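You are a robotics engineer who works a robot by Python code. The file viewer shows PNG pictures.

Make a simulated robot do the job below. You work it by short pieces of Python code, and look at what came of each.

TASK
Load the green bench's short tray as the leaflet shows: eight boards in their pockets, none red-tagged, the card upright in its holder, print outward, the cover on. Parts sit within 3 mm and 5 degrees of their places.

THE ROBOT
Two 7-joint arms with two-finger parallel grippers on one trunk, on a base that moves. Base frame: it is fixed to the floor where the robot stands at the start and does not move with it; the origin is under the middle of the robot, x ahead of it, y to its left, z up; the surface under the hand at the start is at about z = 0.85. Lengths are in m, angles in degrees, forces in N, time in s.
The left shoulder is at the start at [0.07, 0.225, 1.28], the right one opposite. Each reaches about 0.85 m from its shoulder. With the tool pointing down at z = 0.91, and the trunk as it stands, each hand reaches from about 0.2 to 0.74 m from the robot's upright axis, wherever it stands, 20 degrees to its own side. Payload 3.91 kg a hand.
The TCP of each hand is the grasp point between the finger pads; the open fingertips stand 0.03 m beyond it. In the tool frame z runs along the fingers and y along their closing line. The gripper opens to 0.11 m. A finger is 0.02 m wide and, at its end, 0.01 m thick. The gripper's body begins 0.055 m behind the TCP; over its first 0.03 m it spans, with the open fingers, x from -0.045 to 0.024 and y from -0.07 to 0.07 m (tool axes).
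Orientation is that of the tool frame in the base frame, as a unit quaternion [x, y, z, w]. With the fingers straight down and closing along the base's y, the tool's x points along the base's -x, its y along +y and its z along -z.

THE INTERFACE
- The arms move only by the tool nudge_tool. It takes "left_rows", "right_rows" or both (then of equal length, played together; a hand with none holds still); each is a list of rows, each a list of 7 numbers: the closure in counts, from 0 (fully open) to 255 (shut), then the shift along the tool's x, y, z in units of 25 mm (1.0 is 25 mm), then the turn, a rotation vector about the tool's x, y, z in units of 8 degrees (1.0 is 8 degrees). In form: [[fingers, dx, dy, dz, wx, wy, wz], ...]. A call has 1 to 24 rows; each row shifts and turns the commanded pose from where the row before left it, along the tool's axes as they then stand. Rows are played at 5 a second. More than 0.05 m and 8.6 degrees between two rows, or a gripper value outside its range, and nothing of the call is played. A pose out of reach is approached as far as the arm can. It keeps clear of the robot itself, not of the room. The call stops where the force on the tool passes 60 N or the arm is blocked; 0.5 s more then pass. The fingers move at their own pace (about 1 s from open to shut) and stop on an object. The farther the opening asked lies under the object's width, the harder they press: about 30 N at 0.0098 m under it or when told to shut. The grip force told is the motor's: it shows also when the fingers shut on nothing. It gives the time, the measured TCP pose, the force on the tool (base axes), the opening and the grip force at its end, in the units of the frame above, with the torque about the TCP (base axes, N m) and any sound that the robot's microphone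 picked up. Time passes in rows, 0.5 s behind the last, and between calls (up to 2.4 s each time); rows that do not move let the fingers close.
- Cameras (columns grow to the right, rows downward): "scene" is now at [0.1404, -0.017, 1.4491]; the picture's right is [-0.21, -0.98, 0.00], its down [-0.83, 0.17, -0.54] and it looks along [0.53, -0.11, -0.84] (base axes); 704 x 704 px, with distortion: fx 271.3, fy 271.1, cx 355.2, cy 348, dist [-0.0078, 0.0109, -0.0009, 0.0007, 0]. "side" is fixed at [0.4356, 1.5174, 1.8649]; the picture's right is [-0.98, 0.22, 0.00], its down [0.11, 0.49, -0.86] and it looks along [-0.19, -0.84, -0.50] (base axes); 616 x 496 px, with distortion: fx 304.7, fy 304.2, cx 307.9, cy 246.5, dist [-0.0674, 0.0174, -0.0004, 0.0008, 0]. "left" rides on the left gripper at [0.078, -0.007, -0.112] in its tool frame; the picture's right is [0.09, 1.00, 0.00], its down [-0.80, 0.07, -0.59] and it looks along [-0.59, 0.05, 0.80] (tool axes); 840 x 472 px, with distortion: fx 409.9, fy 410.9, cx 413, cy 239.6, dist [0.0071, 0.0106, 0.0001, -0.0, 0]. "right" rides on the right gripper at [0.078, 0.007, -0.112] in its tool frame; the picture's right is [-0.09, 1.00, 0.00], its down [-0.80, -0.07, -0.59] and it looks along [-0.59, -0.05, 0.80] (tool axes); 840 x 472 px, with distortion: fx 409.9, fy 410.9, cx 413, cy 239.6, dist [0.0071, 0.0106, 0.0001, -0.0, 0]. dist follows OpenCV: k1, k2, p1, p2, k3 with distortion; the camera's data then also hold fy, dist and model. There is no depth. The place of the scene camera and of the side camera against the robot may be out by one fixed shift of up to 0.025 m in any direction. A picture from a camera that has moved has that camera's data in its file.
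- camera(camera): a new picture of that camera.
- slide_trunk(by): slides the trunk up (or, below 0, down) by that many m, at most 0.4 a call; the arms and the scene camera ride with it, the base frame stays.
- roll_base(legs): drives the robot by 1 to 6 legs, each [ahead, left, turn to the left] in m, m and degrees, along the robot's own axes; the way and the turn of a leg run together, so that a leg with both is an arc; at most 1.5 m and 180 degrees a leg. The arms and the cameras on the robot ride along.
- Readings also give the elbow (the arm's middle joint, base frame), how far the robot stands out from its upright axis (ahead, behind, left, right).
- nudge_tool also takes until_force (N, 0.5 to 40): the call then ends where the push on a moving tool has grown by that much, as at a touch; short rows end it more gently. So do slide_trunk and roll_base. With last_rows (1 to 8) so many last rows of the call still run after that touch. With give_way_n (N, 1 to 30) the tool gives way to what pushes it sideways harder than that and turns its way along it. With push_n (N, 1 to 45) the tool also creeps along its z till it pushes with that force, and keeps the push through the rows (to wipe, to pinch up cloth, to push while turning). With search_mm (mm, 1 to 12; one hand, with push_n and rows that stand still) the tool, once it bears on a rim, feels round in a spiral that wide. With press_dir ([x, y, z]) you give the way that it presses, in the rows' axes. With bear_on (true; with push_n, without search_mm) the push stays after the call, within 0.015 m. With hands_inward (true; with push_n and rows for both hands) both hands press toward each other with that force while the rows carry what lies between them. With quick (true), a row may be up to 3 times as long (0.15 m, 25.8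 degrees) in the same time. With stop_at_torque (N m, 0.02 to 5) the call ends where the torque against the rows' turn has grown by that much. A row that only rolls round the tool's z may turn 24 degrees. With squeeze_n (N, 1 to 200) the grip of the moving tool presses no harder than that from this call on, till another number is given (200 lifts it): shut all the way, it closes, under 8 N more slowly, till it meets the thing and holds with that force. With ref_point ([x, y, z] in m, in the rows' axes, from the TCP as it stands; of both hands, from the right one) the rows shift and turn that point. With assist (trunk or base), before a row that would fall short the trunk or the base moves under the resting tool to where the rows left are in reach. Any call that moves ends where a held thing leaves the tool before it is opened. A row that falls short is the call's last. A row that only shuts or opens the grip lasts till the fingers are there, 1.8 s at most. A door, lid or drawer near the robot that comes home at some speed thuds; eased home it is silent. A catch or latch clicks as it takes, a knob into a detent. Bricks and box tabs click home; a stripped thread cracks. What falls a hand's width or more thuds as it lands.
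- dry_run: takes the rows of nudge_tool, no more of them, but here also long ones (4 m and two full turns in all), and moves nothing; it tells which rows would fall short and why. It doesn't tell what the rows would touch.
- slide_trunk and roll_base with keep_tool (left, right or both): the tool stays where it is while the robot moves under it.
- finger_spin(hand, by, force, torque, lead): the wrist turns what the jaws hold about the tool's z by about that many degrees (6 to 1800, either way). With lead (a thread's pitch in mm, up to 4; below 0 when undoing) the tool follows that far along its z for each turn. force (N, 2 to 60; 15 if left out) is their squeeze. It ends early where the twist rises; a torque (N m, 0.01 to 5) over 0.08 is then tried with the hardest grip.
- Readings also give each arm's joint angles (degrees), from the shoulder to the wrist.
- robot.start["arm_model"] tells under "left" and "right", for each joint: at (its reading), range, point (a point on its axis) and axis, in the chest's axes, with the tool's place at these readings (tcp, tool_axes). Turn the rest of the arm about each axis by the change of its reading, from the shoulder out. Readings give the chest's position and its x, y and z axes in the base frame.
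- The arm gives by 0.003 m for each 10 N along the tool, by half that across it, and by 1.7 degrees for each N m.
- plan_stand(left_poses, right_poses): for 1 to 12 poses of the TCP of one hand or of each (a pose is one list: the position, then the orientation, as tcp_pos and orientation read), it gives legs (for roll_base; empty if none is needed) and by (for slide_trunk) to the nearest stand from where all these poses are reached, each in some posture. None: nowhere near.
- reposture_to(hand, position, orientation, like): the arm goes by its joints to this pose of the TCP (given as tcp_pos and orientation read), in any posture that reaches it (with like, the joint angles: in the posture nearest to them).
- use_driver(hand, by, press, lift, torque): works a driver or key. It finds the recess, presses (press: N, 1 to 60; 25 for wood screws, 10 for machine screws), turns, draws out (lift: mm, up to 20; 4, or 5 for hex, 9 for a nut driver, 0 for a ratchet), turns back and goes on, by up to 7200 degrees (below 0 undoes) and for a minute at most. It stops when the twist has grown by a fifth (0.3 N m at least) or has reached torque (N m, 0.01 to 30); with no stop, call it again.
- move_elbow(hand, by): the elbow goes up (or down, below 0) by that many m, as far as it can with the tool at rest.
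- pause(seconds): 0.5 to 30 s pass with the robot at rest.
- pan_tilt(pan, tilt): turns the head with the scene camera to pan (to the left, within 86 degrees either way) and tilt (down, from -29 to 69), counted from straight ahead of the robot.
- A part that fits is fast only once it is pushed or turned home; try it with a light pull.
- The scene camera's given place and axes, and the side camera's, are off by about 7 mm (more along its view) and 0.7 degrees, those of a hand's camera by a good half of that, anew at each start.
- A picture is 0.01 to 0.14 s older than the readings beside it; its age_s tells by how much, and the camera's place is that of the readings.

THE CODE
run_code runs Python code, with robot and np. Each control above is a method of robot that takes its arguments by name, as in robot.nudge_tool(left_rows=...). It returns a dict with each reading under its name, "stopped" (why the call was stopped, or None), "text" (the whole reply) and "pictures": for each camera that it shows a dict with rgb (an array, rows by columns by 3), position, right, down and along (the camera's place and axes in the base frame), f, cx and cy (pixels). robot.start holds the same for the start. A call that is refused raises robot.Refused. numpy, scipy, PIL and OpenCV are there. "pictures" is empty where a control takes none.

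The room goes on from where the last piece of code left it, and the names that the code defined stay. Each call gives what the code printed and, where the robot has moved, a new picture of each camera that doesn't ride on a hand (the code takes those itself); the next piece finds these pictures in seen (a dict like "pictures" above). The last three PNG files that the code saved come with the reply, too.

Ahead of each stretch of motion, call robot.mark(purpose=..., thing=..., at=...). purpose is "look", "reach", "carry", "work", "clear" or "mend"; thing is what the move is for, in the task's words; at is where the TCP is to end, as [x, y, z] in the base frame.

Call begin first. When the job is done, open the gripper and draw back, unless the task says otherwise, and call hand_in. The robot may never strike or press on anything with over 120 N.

Request:
begin()

```text
The code runs in /workdir/runs/start0.
time: 0.0
left_tcp_pos: [0.415, 0.2385, 1.207]
left_orientation: [0.0, 1.0, 0.0, 0.0]
left_wrist_force: [0.1, 0.0, -0.1]
left_moment: [0.0, -0.01, 0.0]
left_width: 0.1098
left_grasp_force: 0.0
left_joint angles: [-18.5, 140.8, 37.6, 116.7, -71.1, 44.9, 150.2]
left_elbow: [0.1593, 0.4049, 1.5002]
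right_tcp_pos: [0.3033, -0.0575, 1.151]
right_orientation: [0.0, 1.0, 0.0, 0.0]
right_wrist_force: [0.1, -1.4, 0.2]
right_moment: [0.01, 0.04, -0.06]
right_width: 0.11
right_grasp_force: 0.1
right_joint angles: [123.4, 28.5, -89.8, 131.8, -81.5, 32.3, -164.1]
right_elbow: [0.2954, -0.3527, 1.4294]
trunk travel left (down, up): [-0.775, 0.165]
robot x, y, heading: [0.0009, -0.0013, 0.1]
stands out: [0.467, 0.265, 0.485, 0.409]
chest position: [0.0043, 0.0008, 1.2803]
chest axes: [[1.0, 0.0, -0.0033], [0.0, 1.0, -0.0006], [0.0033, 0.0006, 1.0]]
head pan, tilt: [-11.8, 57.3]
at 0 s; pictures: scene, side
```

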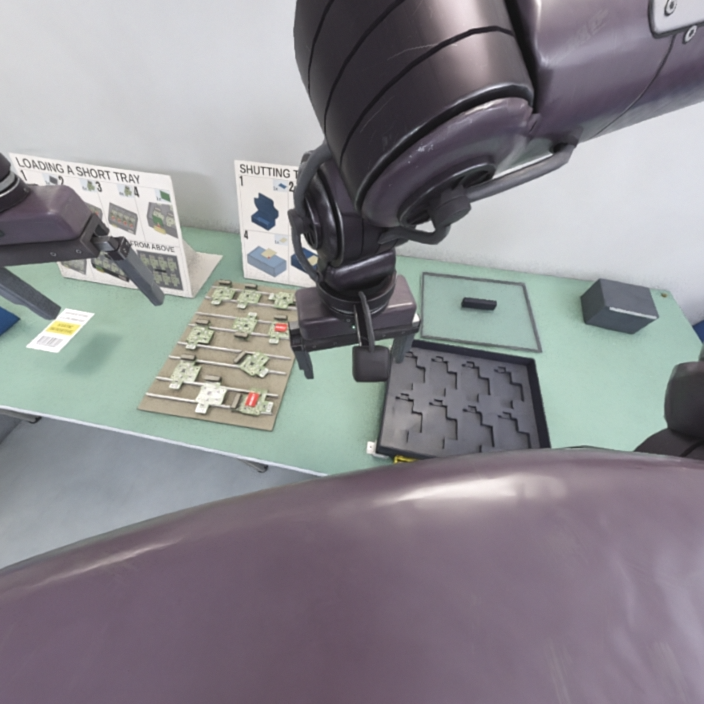

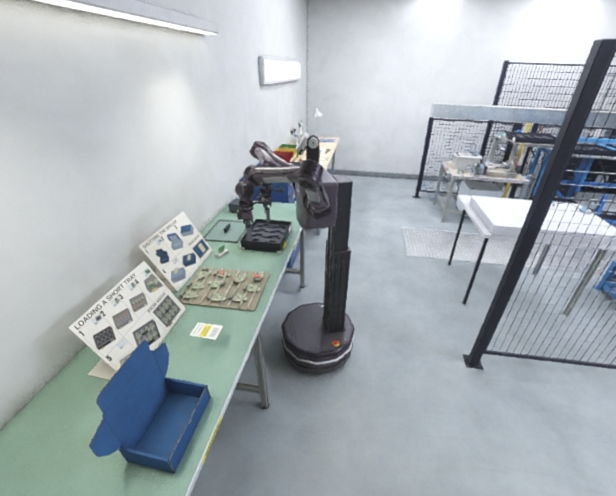

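```python
from PIL import Image
import cv2, os
print(robot.start.keys())
print(robot.start['arm_model'])
def save(p,name,scale=1,crop=None):
    a=p['rgb'] if isinstance(p,dict) else p
    im=Image.fromarray(np.asarray(a).astype(np.uint8))
    if crop: im=im.crop(crop)
    if scale!=1: im=im.resize((int(im.width*scale),int(im.height*scale)),Image.LANCZOS)
    im.save(name)
L0=robot.camera(camera='left'); R0=robot.camera(camera='right')
print(L0.keys()); print(L0['text'])
l0=L0['pictures']['left']; r0=R0['pictures']['right']
print({k:v for k,v in l0.items() if k!='rgb'})
print({k:v for k,v in r0.items() if k!='rgb'})
save(l0,'l0.png',2); save(r0,'r0.png',2)
s0=robot.start['pictures']['scene']
save(s0,'s0.png',4,(0,130,330,450))
print(os.getcwd())
```

```text
dict_keys(['stopped', 'text', 'time', 'left_tcp_pos', 'left_orientation', 'left_wrist_force', 'left_moment', 'left_width', 'left_grasp_force', 'left_joint angles', 'left_elbow', 'right_tcp_pos', 'right_orientation', 'right_wrist_force', 'right_moment', 'right_width', 'right_grasp_force', 'right_joint angles', 'right_elbow', 'trunk travel left (down, up)', 'robot x, y, heading', 'stands out', 'chest position', 'chest axes', 'head pan, tilt', 'pictures', 'arm_model'])
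{'left': {'at': [-18.5, 140.78, 37.61, 116.71, -71.09, 44.9, 150.15], 'range': [[-66.0, 170.0], [-23.0, 147.0], [-147.0, 147.0], [2.0, 144.0], [-84.0, 84.0], [-115.0, 115.0], [-172.0, 172.0]], 'point': [[0.0658, 0.1542, 0.0005], [0.0658, 0.2242, 0.0006], [0.0877, 0.2811, 0.0668], [0.1563, 0.4043, 0.2237], [0.3596, 0.21, 0.1734], [0.4059, 0.2364, 0.1206], [0.4062, 0.2365, 0.0656]], 'axis': [[0.0, -1.0, -0.0006], [0.9494, 0.0002, -0.3141], [-0.2433, -0.6319, -0.7359], [0.422, 0.6141, -0.6669], [-0.6099, -0.352, -0.71], [-0.4979, 0.8672, -0.0023], [-0.0063, -0.0009, 1.0]], 'slides': [False, False, False, False, False, False, False], 'tcp': [0.4071, 0.2366, -0.0694], 'tool_axes': [[-1.0, -0.0002, -0.0063], [-0.0002, 1.0, 0.0009], [0.0063, 0.0009, -1.0]]}, 'right': {'at': [123.37, 28.46, -89.78, 131.81, -81.5, 32.34, -164.1], 'range': [[-66.0, 170.0], [-23.0, 147.0], [-147.0, 147.0], [2.0, 144.0], [-84.0, 84.0], [-115.0, 115.0], [-172.0, 172.0]], 'point': [[0.0658, -0.1558, 0.0003], [0.0658, -0.2258, 0.0003], [0.1317, -0.2687, 0.044], [0.2935, -0.3513, 0.1513], [0.2544, -0.0693, 0.1266], [0.2933, -0.0583, 0.0635], [0.2936, -0.0582, 0.0085]], 'axis': [[0.0, -1.0, -0.0006], [0.5527, 0.0005, -0.8334], [0.7327, -0.4768, 0.4856], [-0.5543, -0.004, 0.8323], [0.8094, 0.2307, 0.5401], [-0.274, 0.9617, -0.0002], [0.0059, 0.0015, -1.0]], 'slides': [False, False, False, False, False, False, False], 'tcp': [0.2944, -0.058, -0.1265], 'tool_axes': [[-1.0, 0.0001, -0.0059], [0.0001, 1.0, 0.0015], [0.0059, 0.0015, -1.0]]}}
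dict_keys(['stopped', 'text', 'taken', 'pictures'])
taken
{'position': array([0.3367, 0.231 , 1.3186]), 'right': array([-8.650e-02,  9.962e-01, -4.000e-04]), 'down': array([0.8008, 0.0698, 0.5947]), 'along': array([ 0.5925,  0.0512, -0.8039]), 'f': 409.9, 'cx': 413.0, 'cy': 239.6, 'fy': 410.9, 'dist': array([ 0.0071,  0.0106,  0.0001, -0.    ,  0.    ]), 'model': 'radial', 'age_s': 0.044}
{'position': array([ 0.2243, -0.0487,  1.2618]), 'right': array([8.700e-02, 9.962e-01, 4.000e-04]), 'down': array([ 0.8016, -0.0702,  0.5937]), 'along': array([ 0.5915, -0.0514, -0.8046]), 'f': 409.9, 'cx': 413.0, 'cy': 239.6, 'fy': 410.9, 'dist': array([ 0.0071,  0.0106,  0.0001, -0.    ,  0.    ]), 'model': 'radial', 'age_s': 0.051}
/workdir/runs/start0
at 0 s; pictures: l0.png, r0.png, s0.png
```

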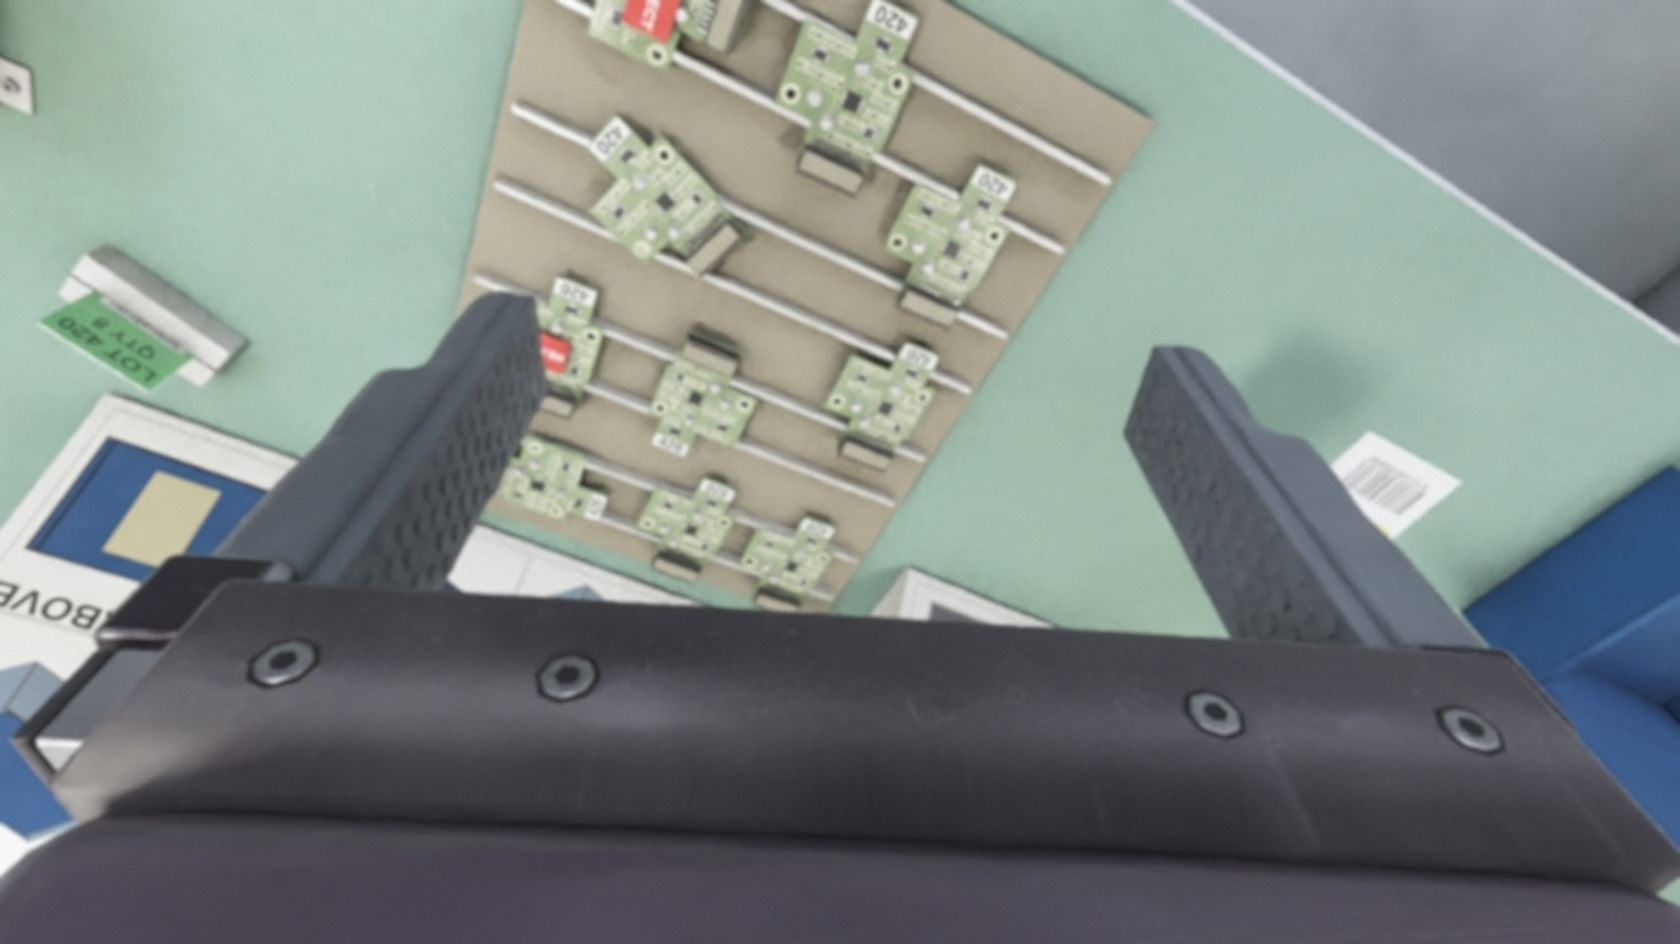

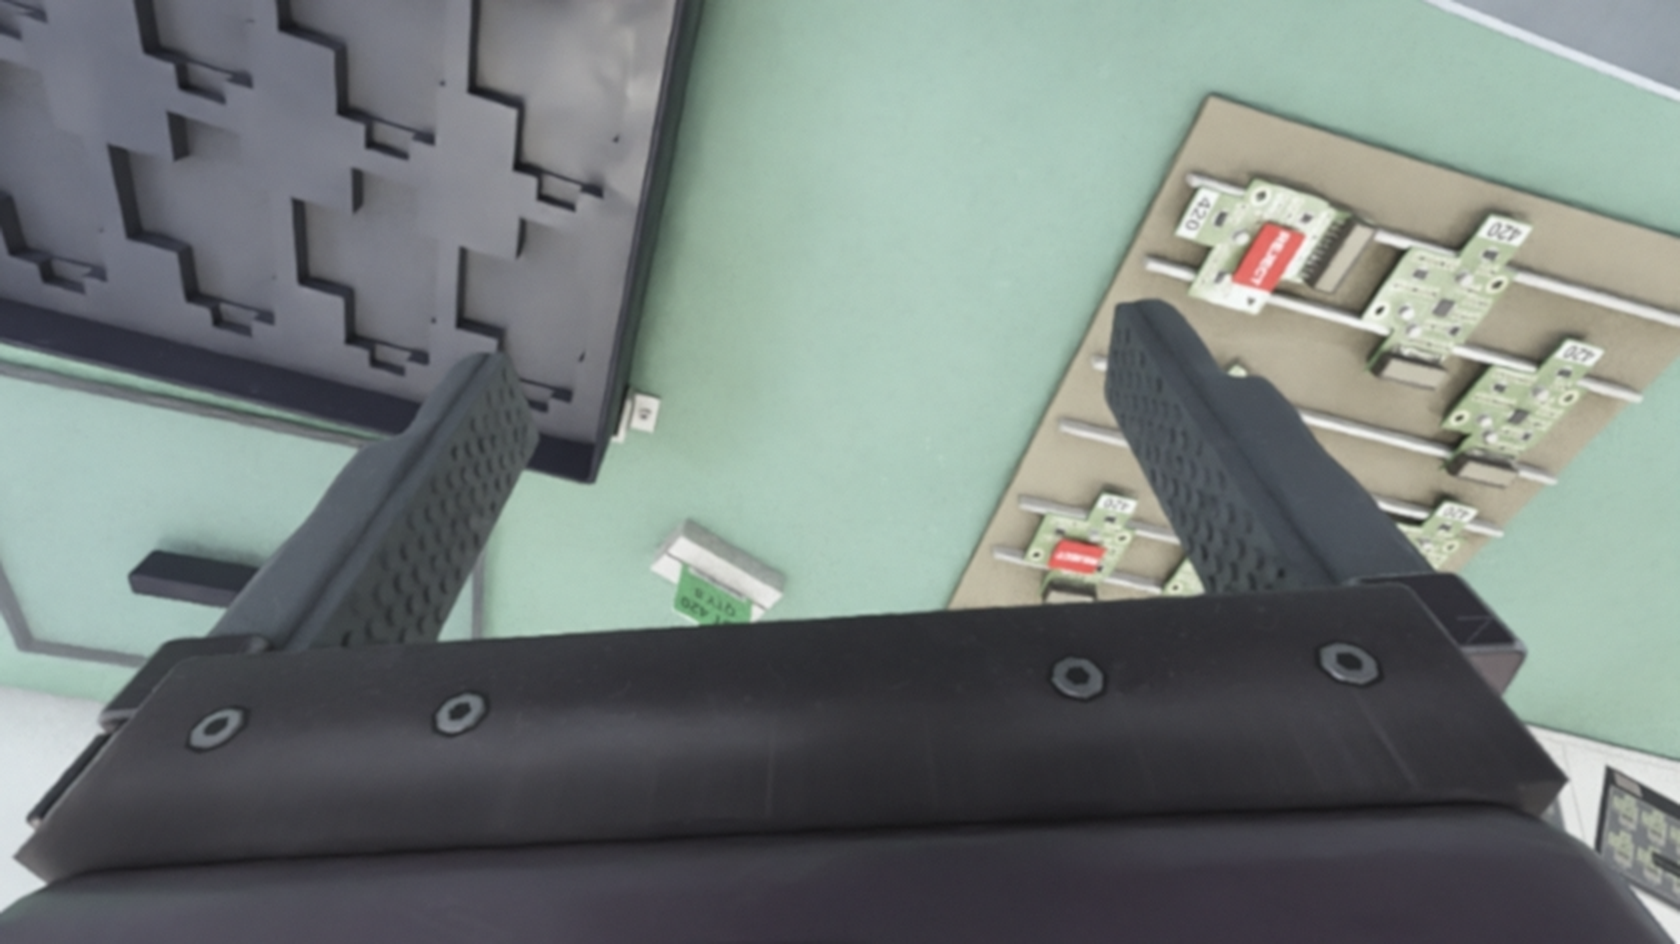

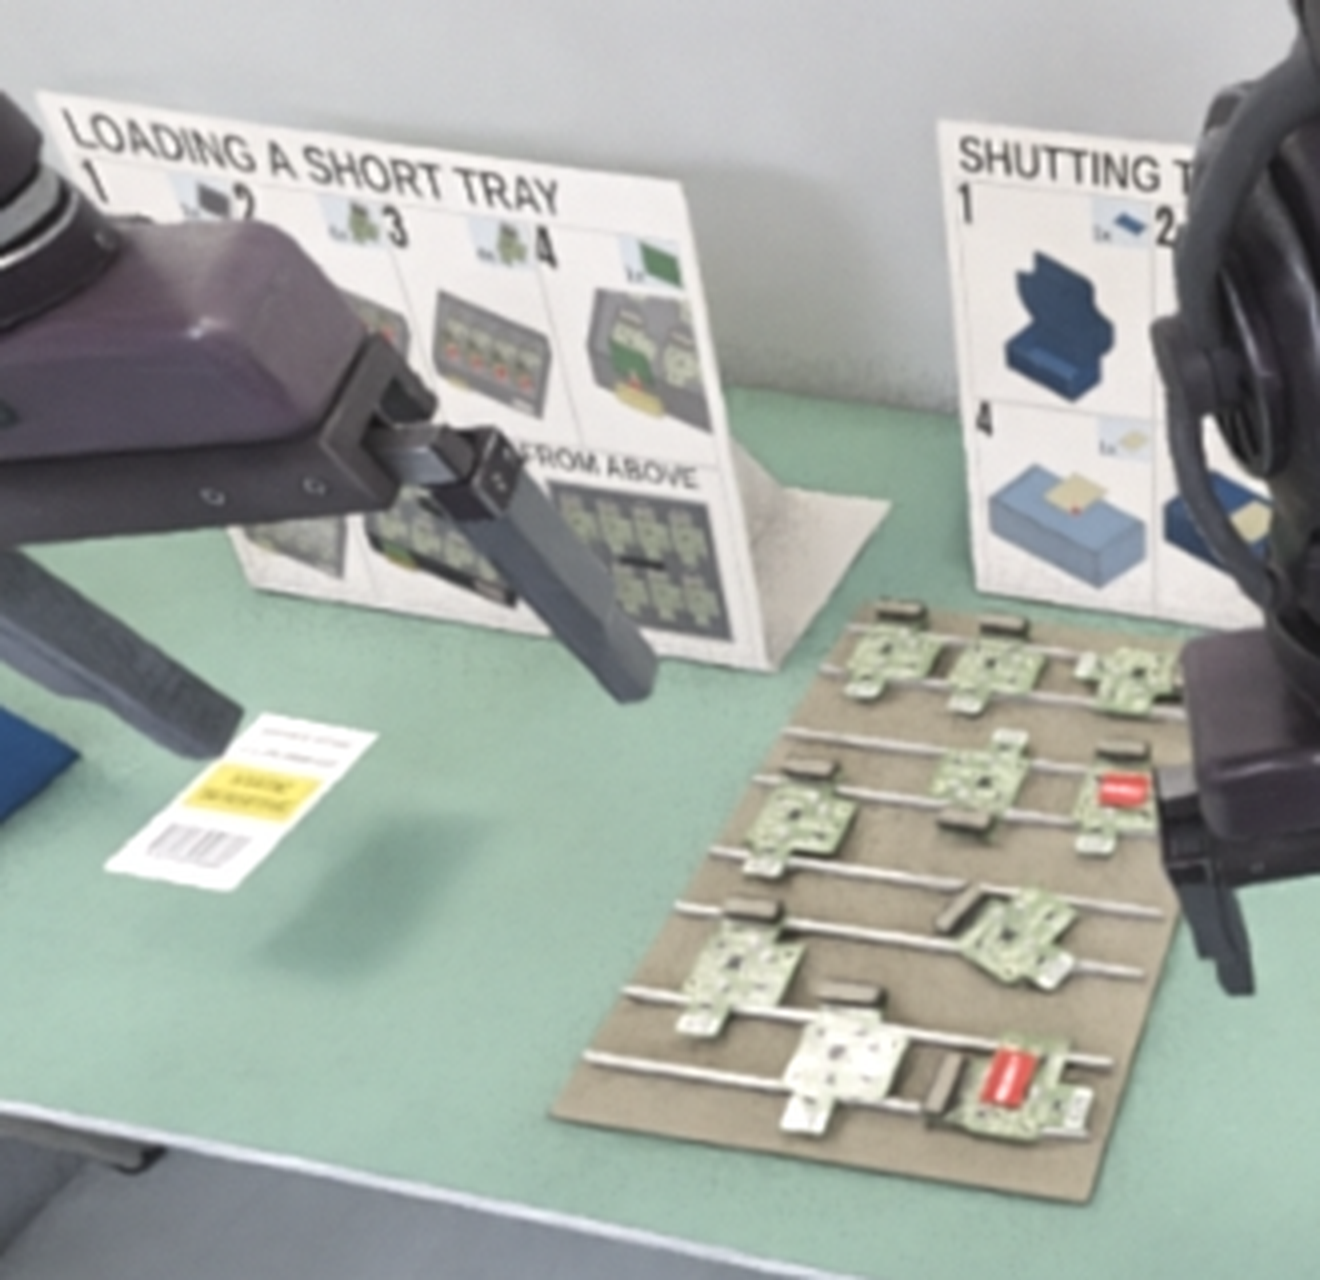

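```python
sd0=robot.start['pictures']['side']
save(sd0,'a.png',7,(55,190,305,390))
save(s0,'b.png',4,(340,240,690,490))
print({k:v for k,v in s0.items() if k!='rgb'})
print({k:v for k,v in sd0.items() if k!='rgb'})
```

```text
{'position': array([ 0.1404, -0.017 ,  1.4491]), 'right': array([-0.2051, -0.9787,  0.0013]), 'down': array([-0.8258,  0.1724, -0.5369]), 'along': array([ 0.5253, -0.1112, -0.8436]), 'f': 271.3, 'cx': 355.2, 'cy': 348.0, 'fy': 271.1, 'dist': array([-0.0078,  0.0109, -0.0009,  0.0007,  0.    ]), 'model': 'radial', 'age_s': 0.05}
{'position': array([0.4356, 1.5174, 1.8649]), 'right': array([-0.9752,  0.2212,  0.    ]), 'down': array([ 0.1116,  0.4917, -0.8636]), 'along': array([-0.1911, -0.8422, -0.5042]), 'f': 304.7, 'cx': 307.9, 'cy': 246.5, 'fy': 304.2, 'dist': array([-0.0674,  0.0174, -0.0004,  0.0008,  0.    ]), 'model': 'radial', 'age_s': 0.046}
at 0 s; pictures: a.png, b.png
```

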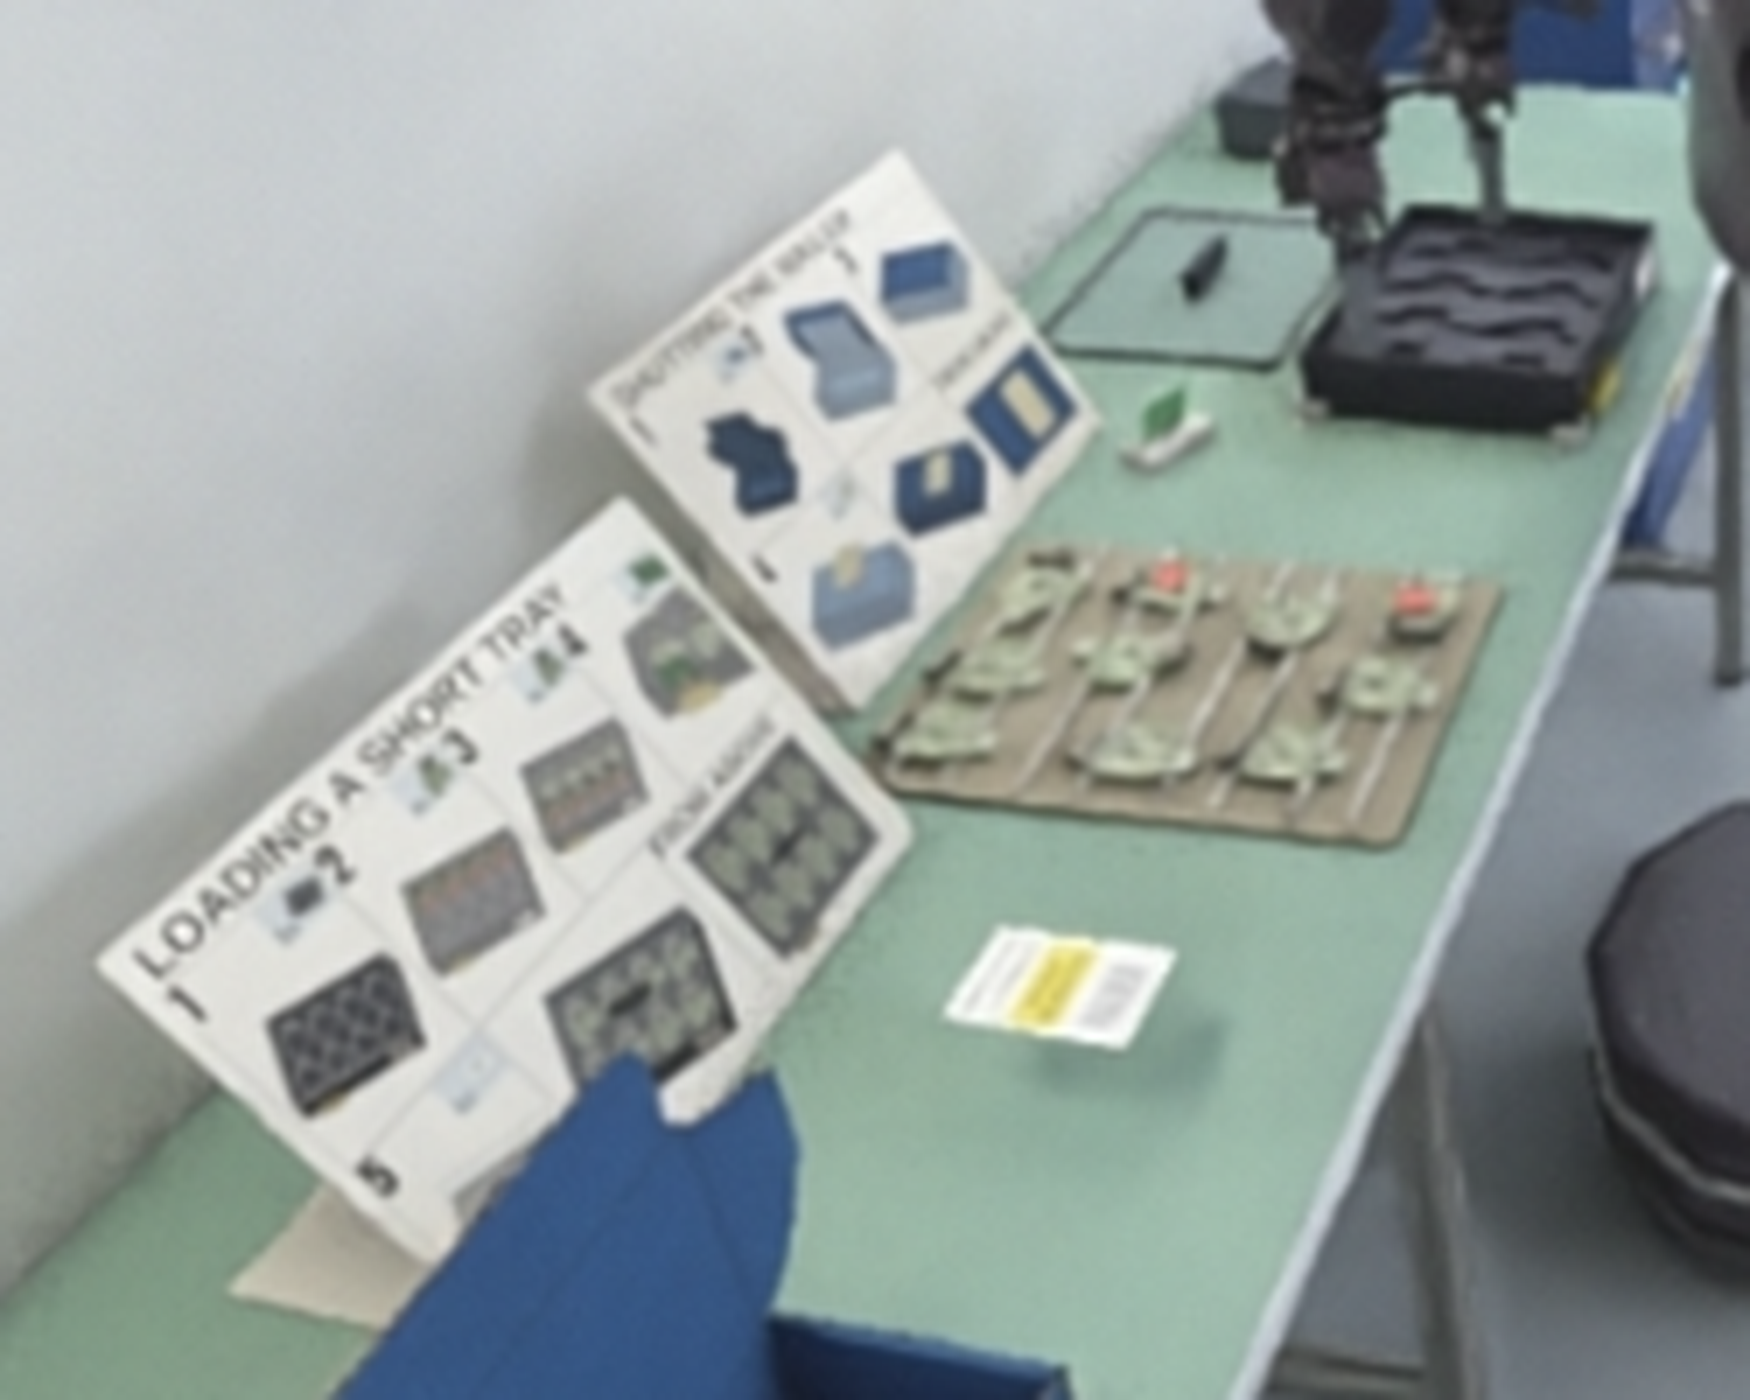

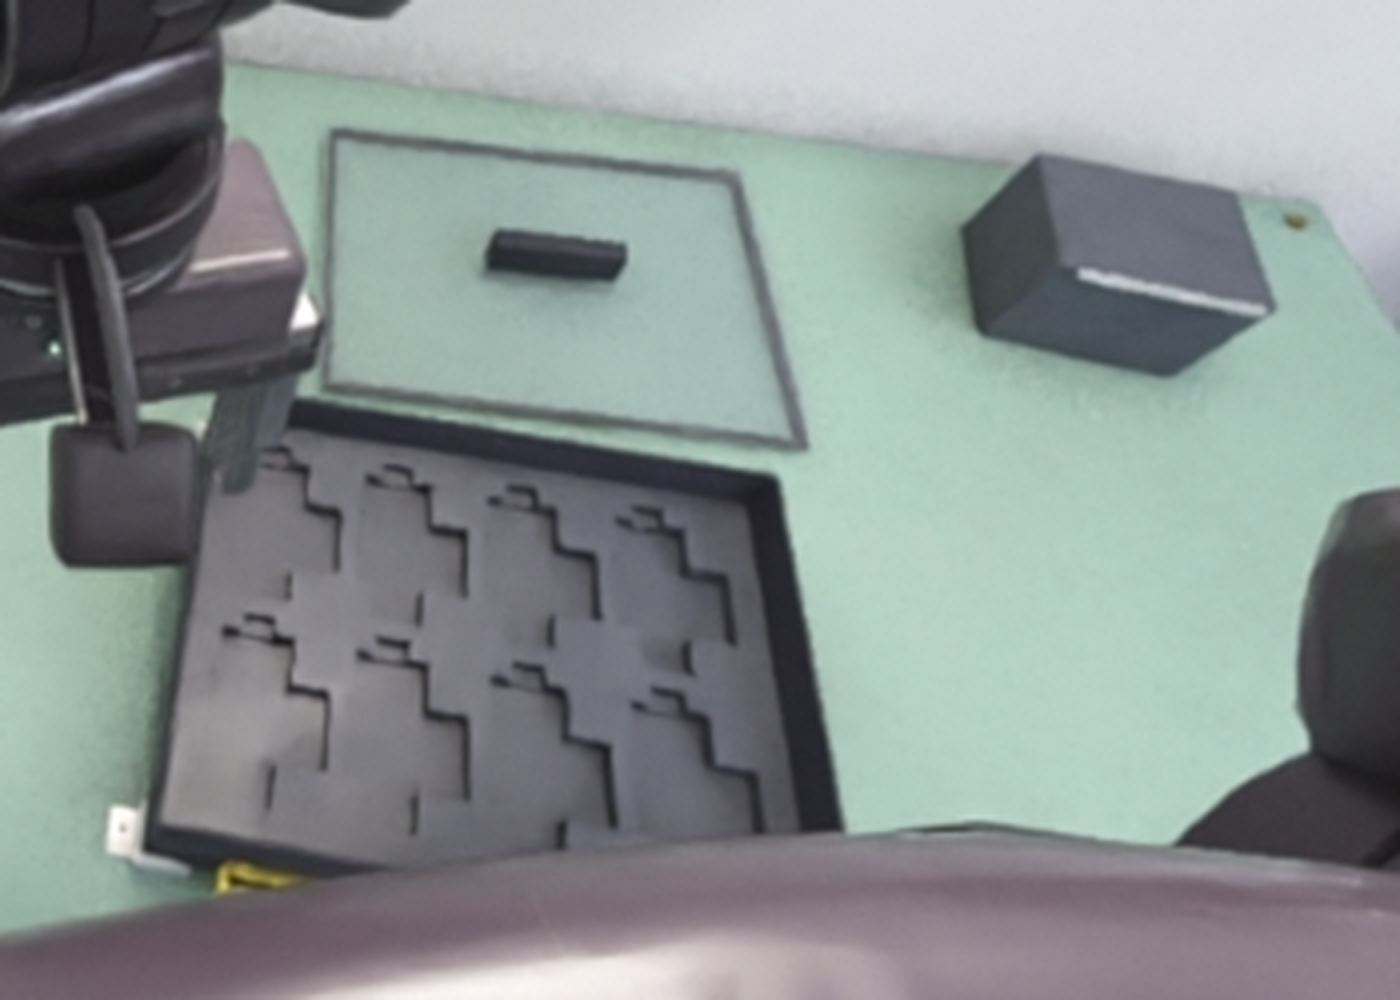

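```python
from scipy.spatial.transform import Rotation as Rot
def Kd(p):
    K=np.array([[p['f'],0,p['cx']],[0,p.get('fy',p['f']),p['cy']],[0,0,1.]]); return K,np.array(p.get('dist',np.zeros(5)),float)
def Rc(p):
    M=np.array([p['right'],p['down'],p['along']],float)
    U,_,Vt=np.linalg.svd(M); return U@Vt
def proj(p,X):
    X=np.asarray(X,float); sh=X.shape[:-1]
    Xc=(X.reshape(-1,3)-p['position'])@Rc(p).T
    K,d=Kd(p); z=np.maximum(Xc[:,2],1e-4); x=Xc[:,0]/z; y=Xc[:,1]/z
    r2=x*x+y*y; g=1+d[0]*r2+d[1]*r2**2+d[4]*r2**3
    xd=x*g+2*d[2]*x*y+d[3]*(r2+2*x*x); yd=y*g+d[2]*(r2+2*y*y)+2*d[3]*x*y
    return np.stack([K[0,0]*xd+K[0,2],K[1,1]*yd+K[1,2]],-1).reshape(sh+(2,))
def ray(p,uv):
    K,d=Kd(p); uv=np.asarray(uv,float)
    n=cv2.undistortPointsIter(uv.reshape(-1,1,2),K,d,None,None,(3,50,1e-10)).reshape(-1,2)
    v=np.c_[n,np.ones(len(n))]@Rc(p); v/=np.linalg.norm(v,axis=1,keepdims=True)
    return v.reshape(uv.shape[:-1]+(3,))
def onz(p,uv,z):
    v=ray(p,uv); t=(z-p['position'][2])/v[...,2]
    return p['position']+v*t[...,None]
def tri(obs):
    A=np.zeros((3,3)); b=np.zeros(3)
    for p,uv in obs:
        v=ray(p,uv); M=np.eye(3)-np.outer(v,v); A+=M; b+=M@p['position']
    X=np.linalg.solve(A,b)
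    return X,[np.round(proj(p,X)-np.array(uv),1) for p,uv in obs]
def ortho(p,z,x0,x1,y0,y1,res=0.0005,grid=0.05,name=None):
    # picture up = +x, picture left = +y
    xs=np.arange(x1,x0,-res); ys=np.arange(y1,y0,-res)
    XX,YY=np.meshgrid(xs,ys,indexing='ij')
    uv=proj(p,np.stack([XX,YY,np.full_like(XX,z)],-1)).astype(np.float32)
    im=cv2.remap(np.ascontiguousarray(p['rgb']).astype(np.uint8),uv[...,0],uv[...,1],cv2.INTER_CUBIC)
    if grid:
        for gx in np.arange(np.ceil(x0/grid)*grid,x1,grid):
            r=int(round((x1-gx)/res)); ov=im.copy(); cv2.line(ov,(0,r),(im.shape[1],r),(255,0,255),1); im=cv2.addWeighted(ov,0.35,im,0.65,0); cv2.putText(im,'%.3f'%gx,(2,r-2),0,0.45,(255,0,0),1)
        for gy in np.arange(np.ceil(y0/grid)*grid,y1,grid):
            c=int(round((y1-gy)/res)); ov=im.copy(); cv2.line(ov,(c,0),(c,im.shape[0]),(255,0,255),1); im=cv2.addWeighted(ov,0.35,im,0.65,0); cv2.putText(im,'%.3f'%gy,(c+2,12),0,0.45,(255,0,0),1)
    if name: Image.fromarray(im).save(name)
    return im
ortho(s0,0.85,0.2,0.9,-0.75,0.75,0.001,name='a.png')
ortho(l0,0.86,0.25,0.8,-0.15,0.45,0.0005,name='b.png')
ortho(r0,0.86,0.2,0.8,-0.45,0.45,0.0006,name='c.png')
# board plane corner triangulation
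print(tri([(l0,(1153/2,121/2)),(s0,(551/4,130+1114/4))]))
print(tri([(r0,(1211/2,94/2)),(s0,(1089/4,130+1201/4))]))
print(tri([(r0,(1502/2,231/2)),(l0,(892/2,20/2)),(s0,(806/4,130+1118/4))]))
print(tri([(r0,(1579/2,353/2)),(l0,(991/2,184/2)),(s0,(703/4,130+1022/4))]))
```

```text
(array([0.4222846 , 0.38997826, 0.9040495 ]), [array([-5. ,  3.6]), array([-2.4,  1.9])])
(array([0.32386942, 0.11547793, 0.87687305]), [array([4.3, 8.9]), array([2.4, 3.3])])
(array([0.3962176 , 0.2647182 , 0.87797355]), [array([5.8, 6. ]), array([-2.9,  6.2]), array([1.6, 5. ])])
(array([0.46644257, 0.32730315, 0.87907522]), [array([4.1, 5.7]), array([-2.4,  5. ]), array([1.2, 4.7])])
at 0 s; pictures: a.png, b.png, c.png
```

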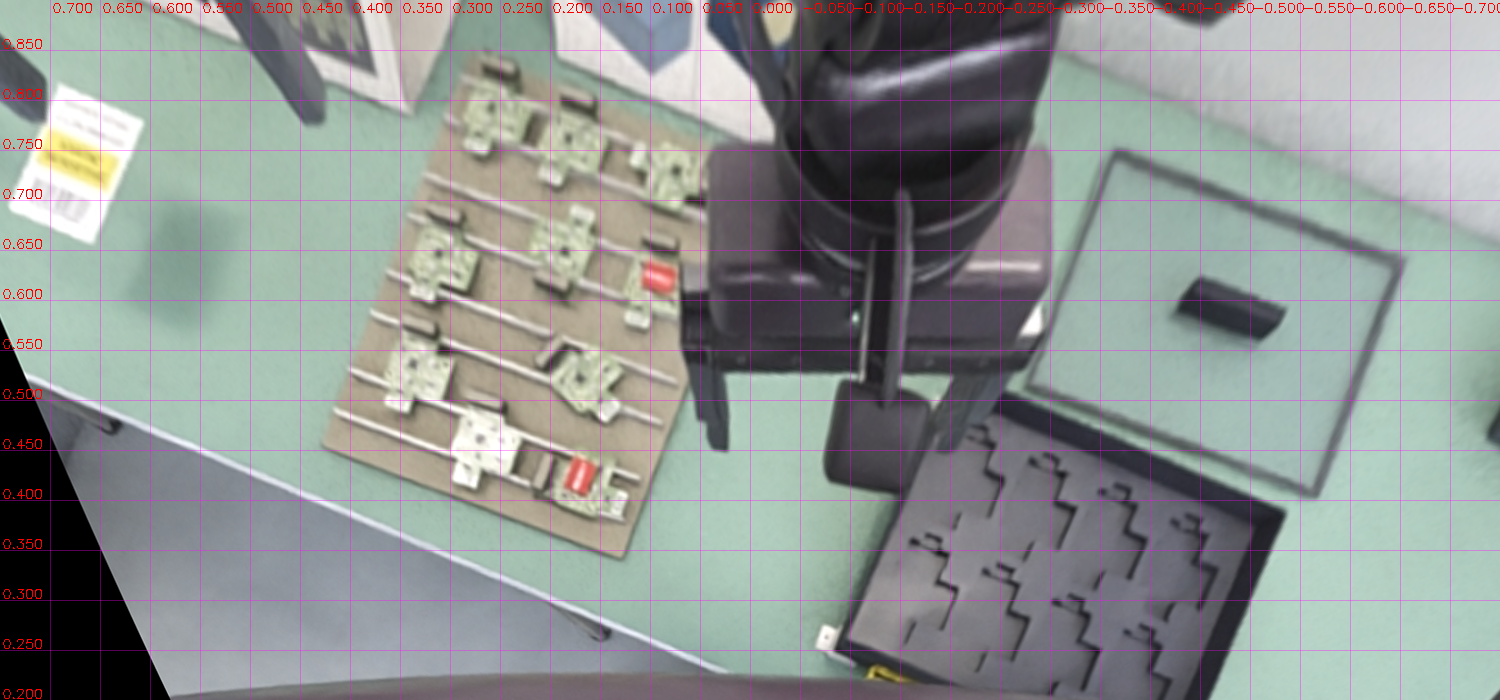

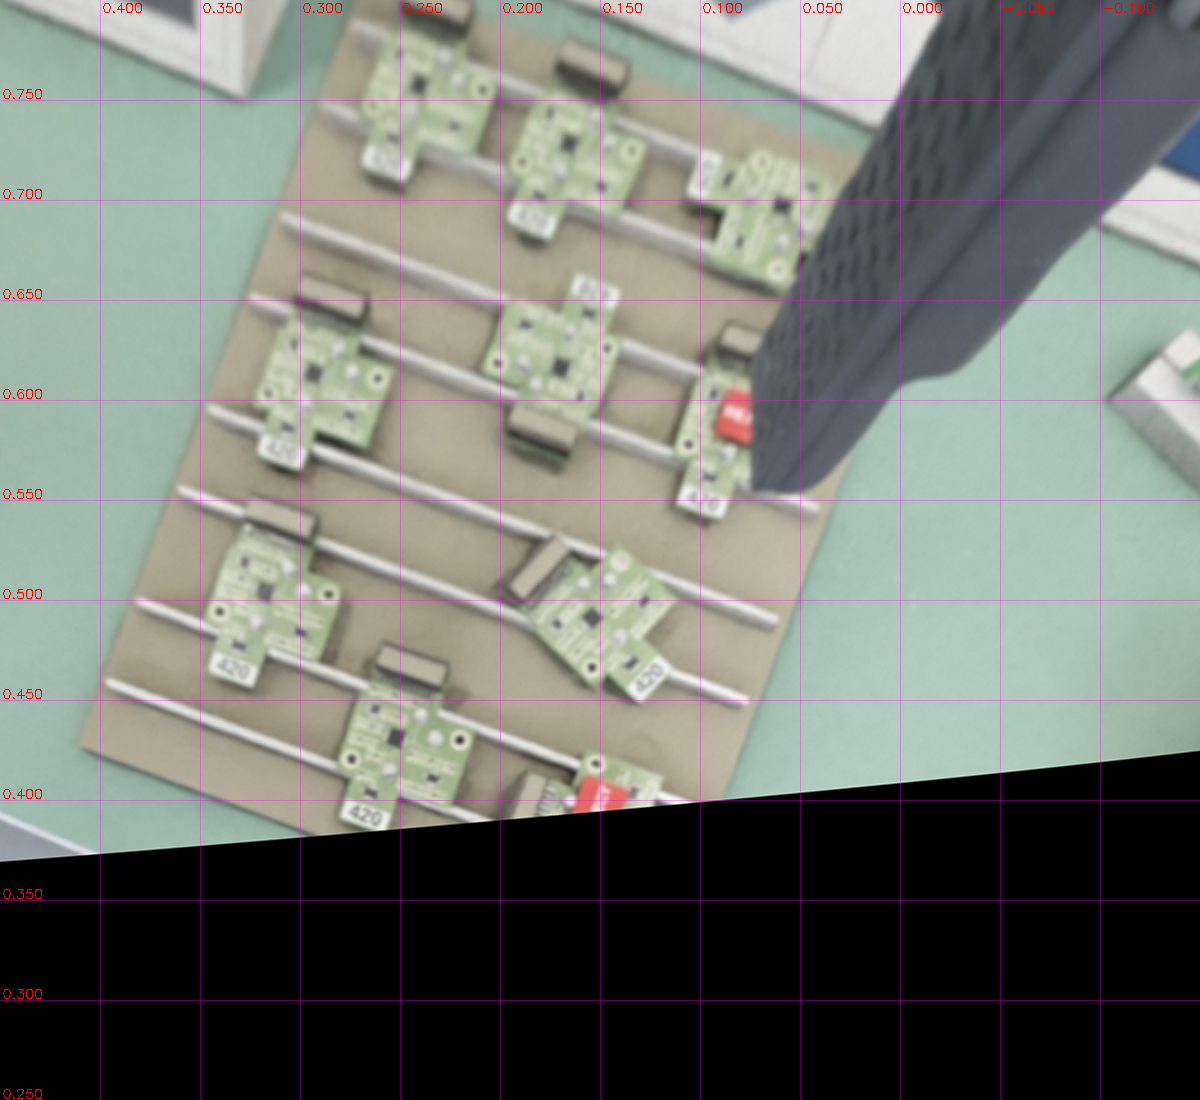

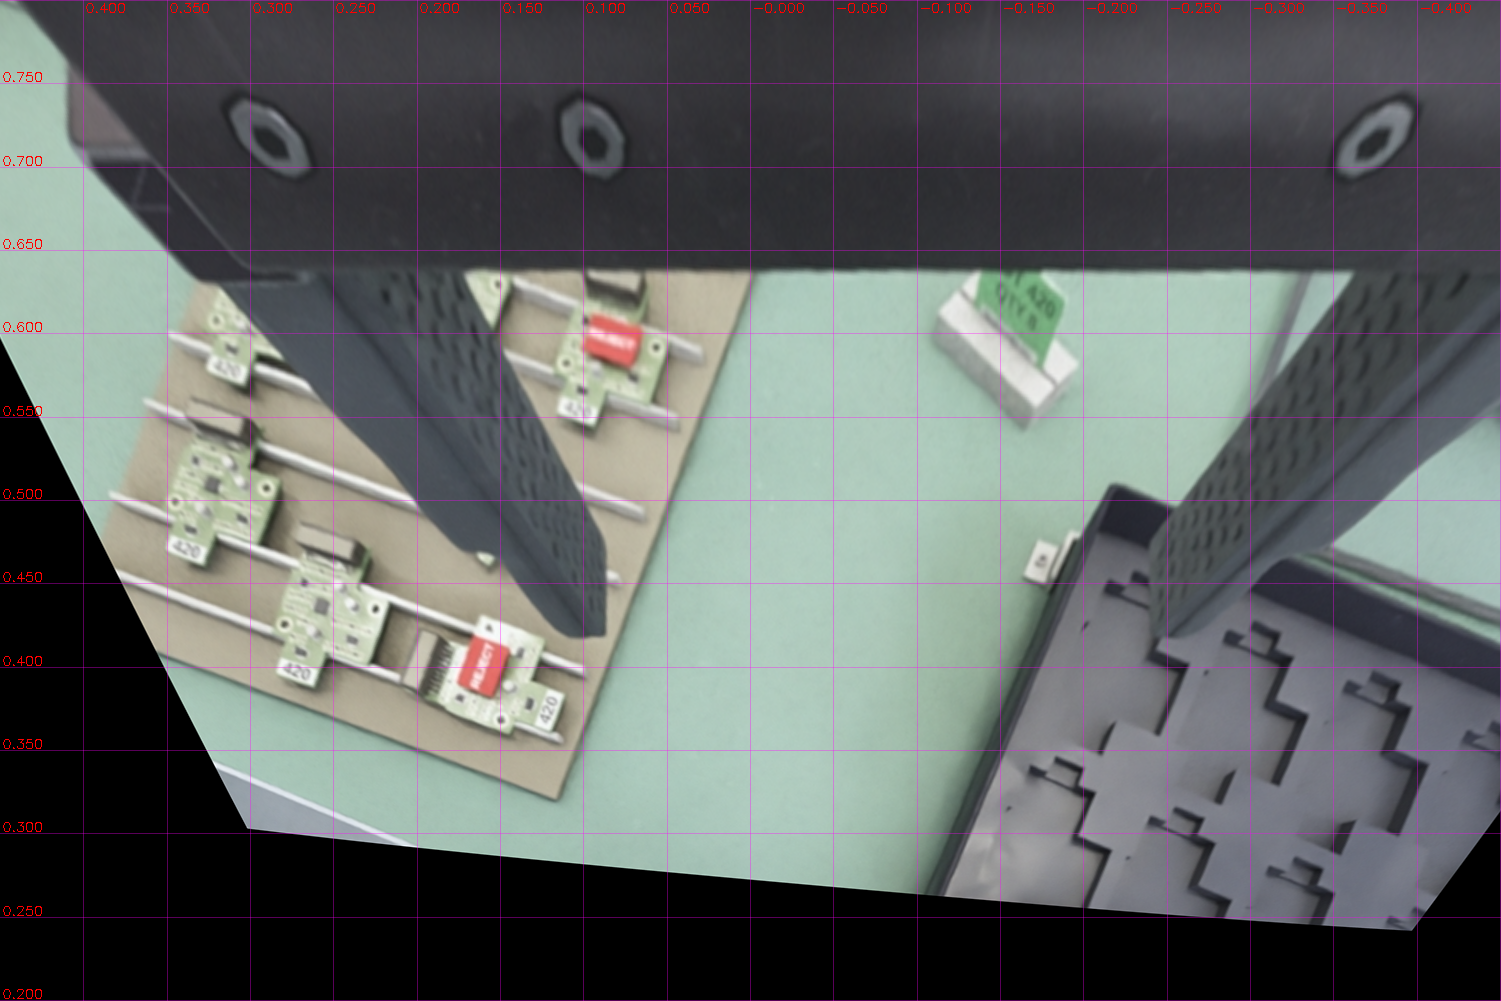

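```python
def cam(c,n=1):
    ps=[robot.camera(camera=c)['pictures'][c] for _ in range(n)]
    p=dict(ps[0]); 
    if n>1: p['rgb']=np.mean([q['rgb'].astype(float) for q in ps],0).round().astype(np.uint8)
    return p
r0=cam('right',5); l0=cam('left',5); s0=cam('scene',5); sd0=cam('side',5)
def enh(a,g=0.6):
    return (255*(np.asarray(a)/255.)**g).astype(np.uint8)
save(enh(r0['rgb'],0.7),'a.png',5,(60,0,360,250))
save(r0,'b.png',6,(570,70,830,260))
save(l0,'c.png',6,(270,0,540,250))
```

```text
at 0 s; pictures: a.png, b.png, c.png
```

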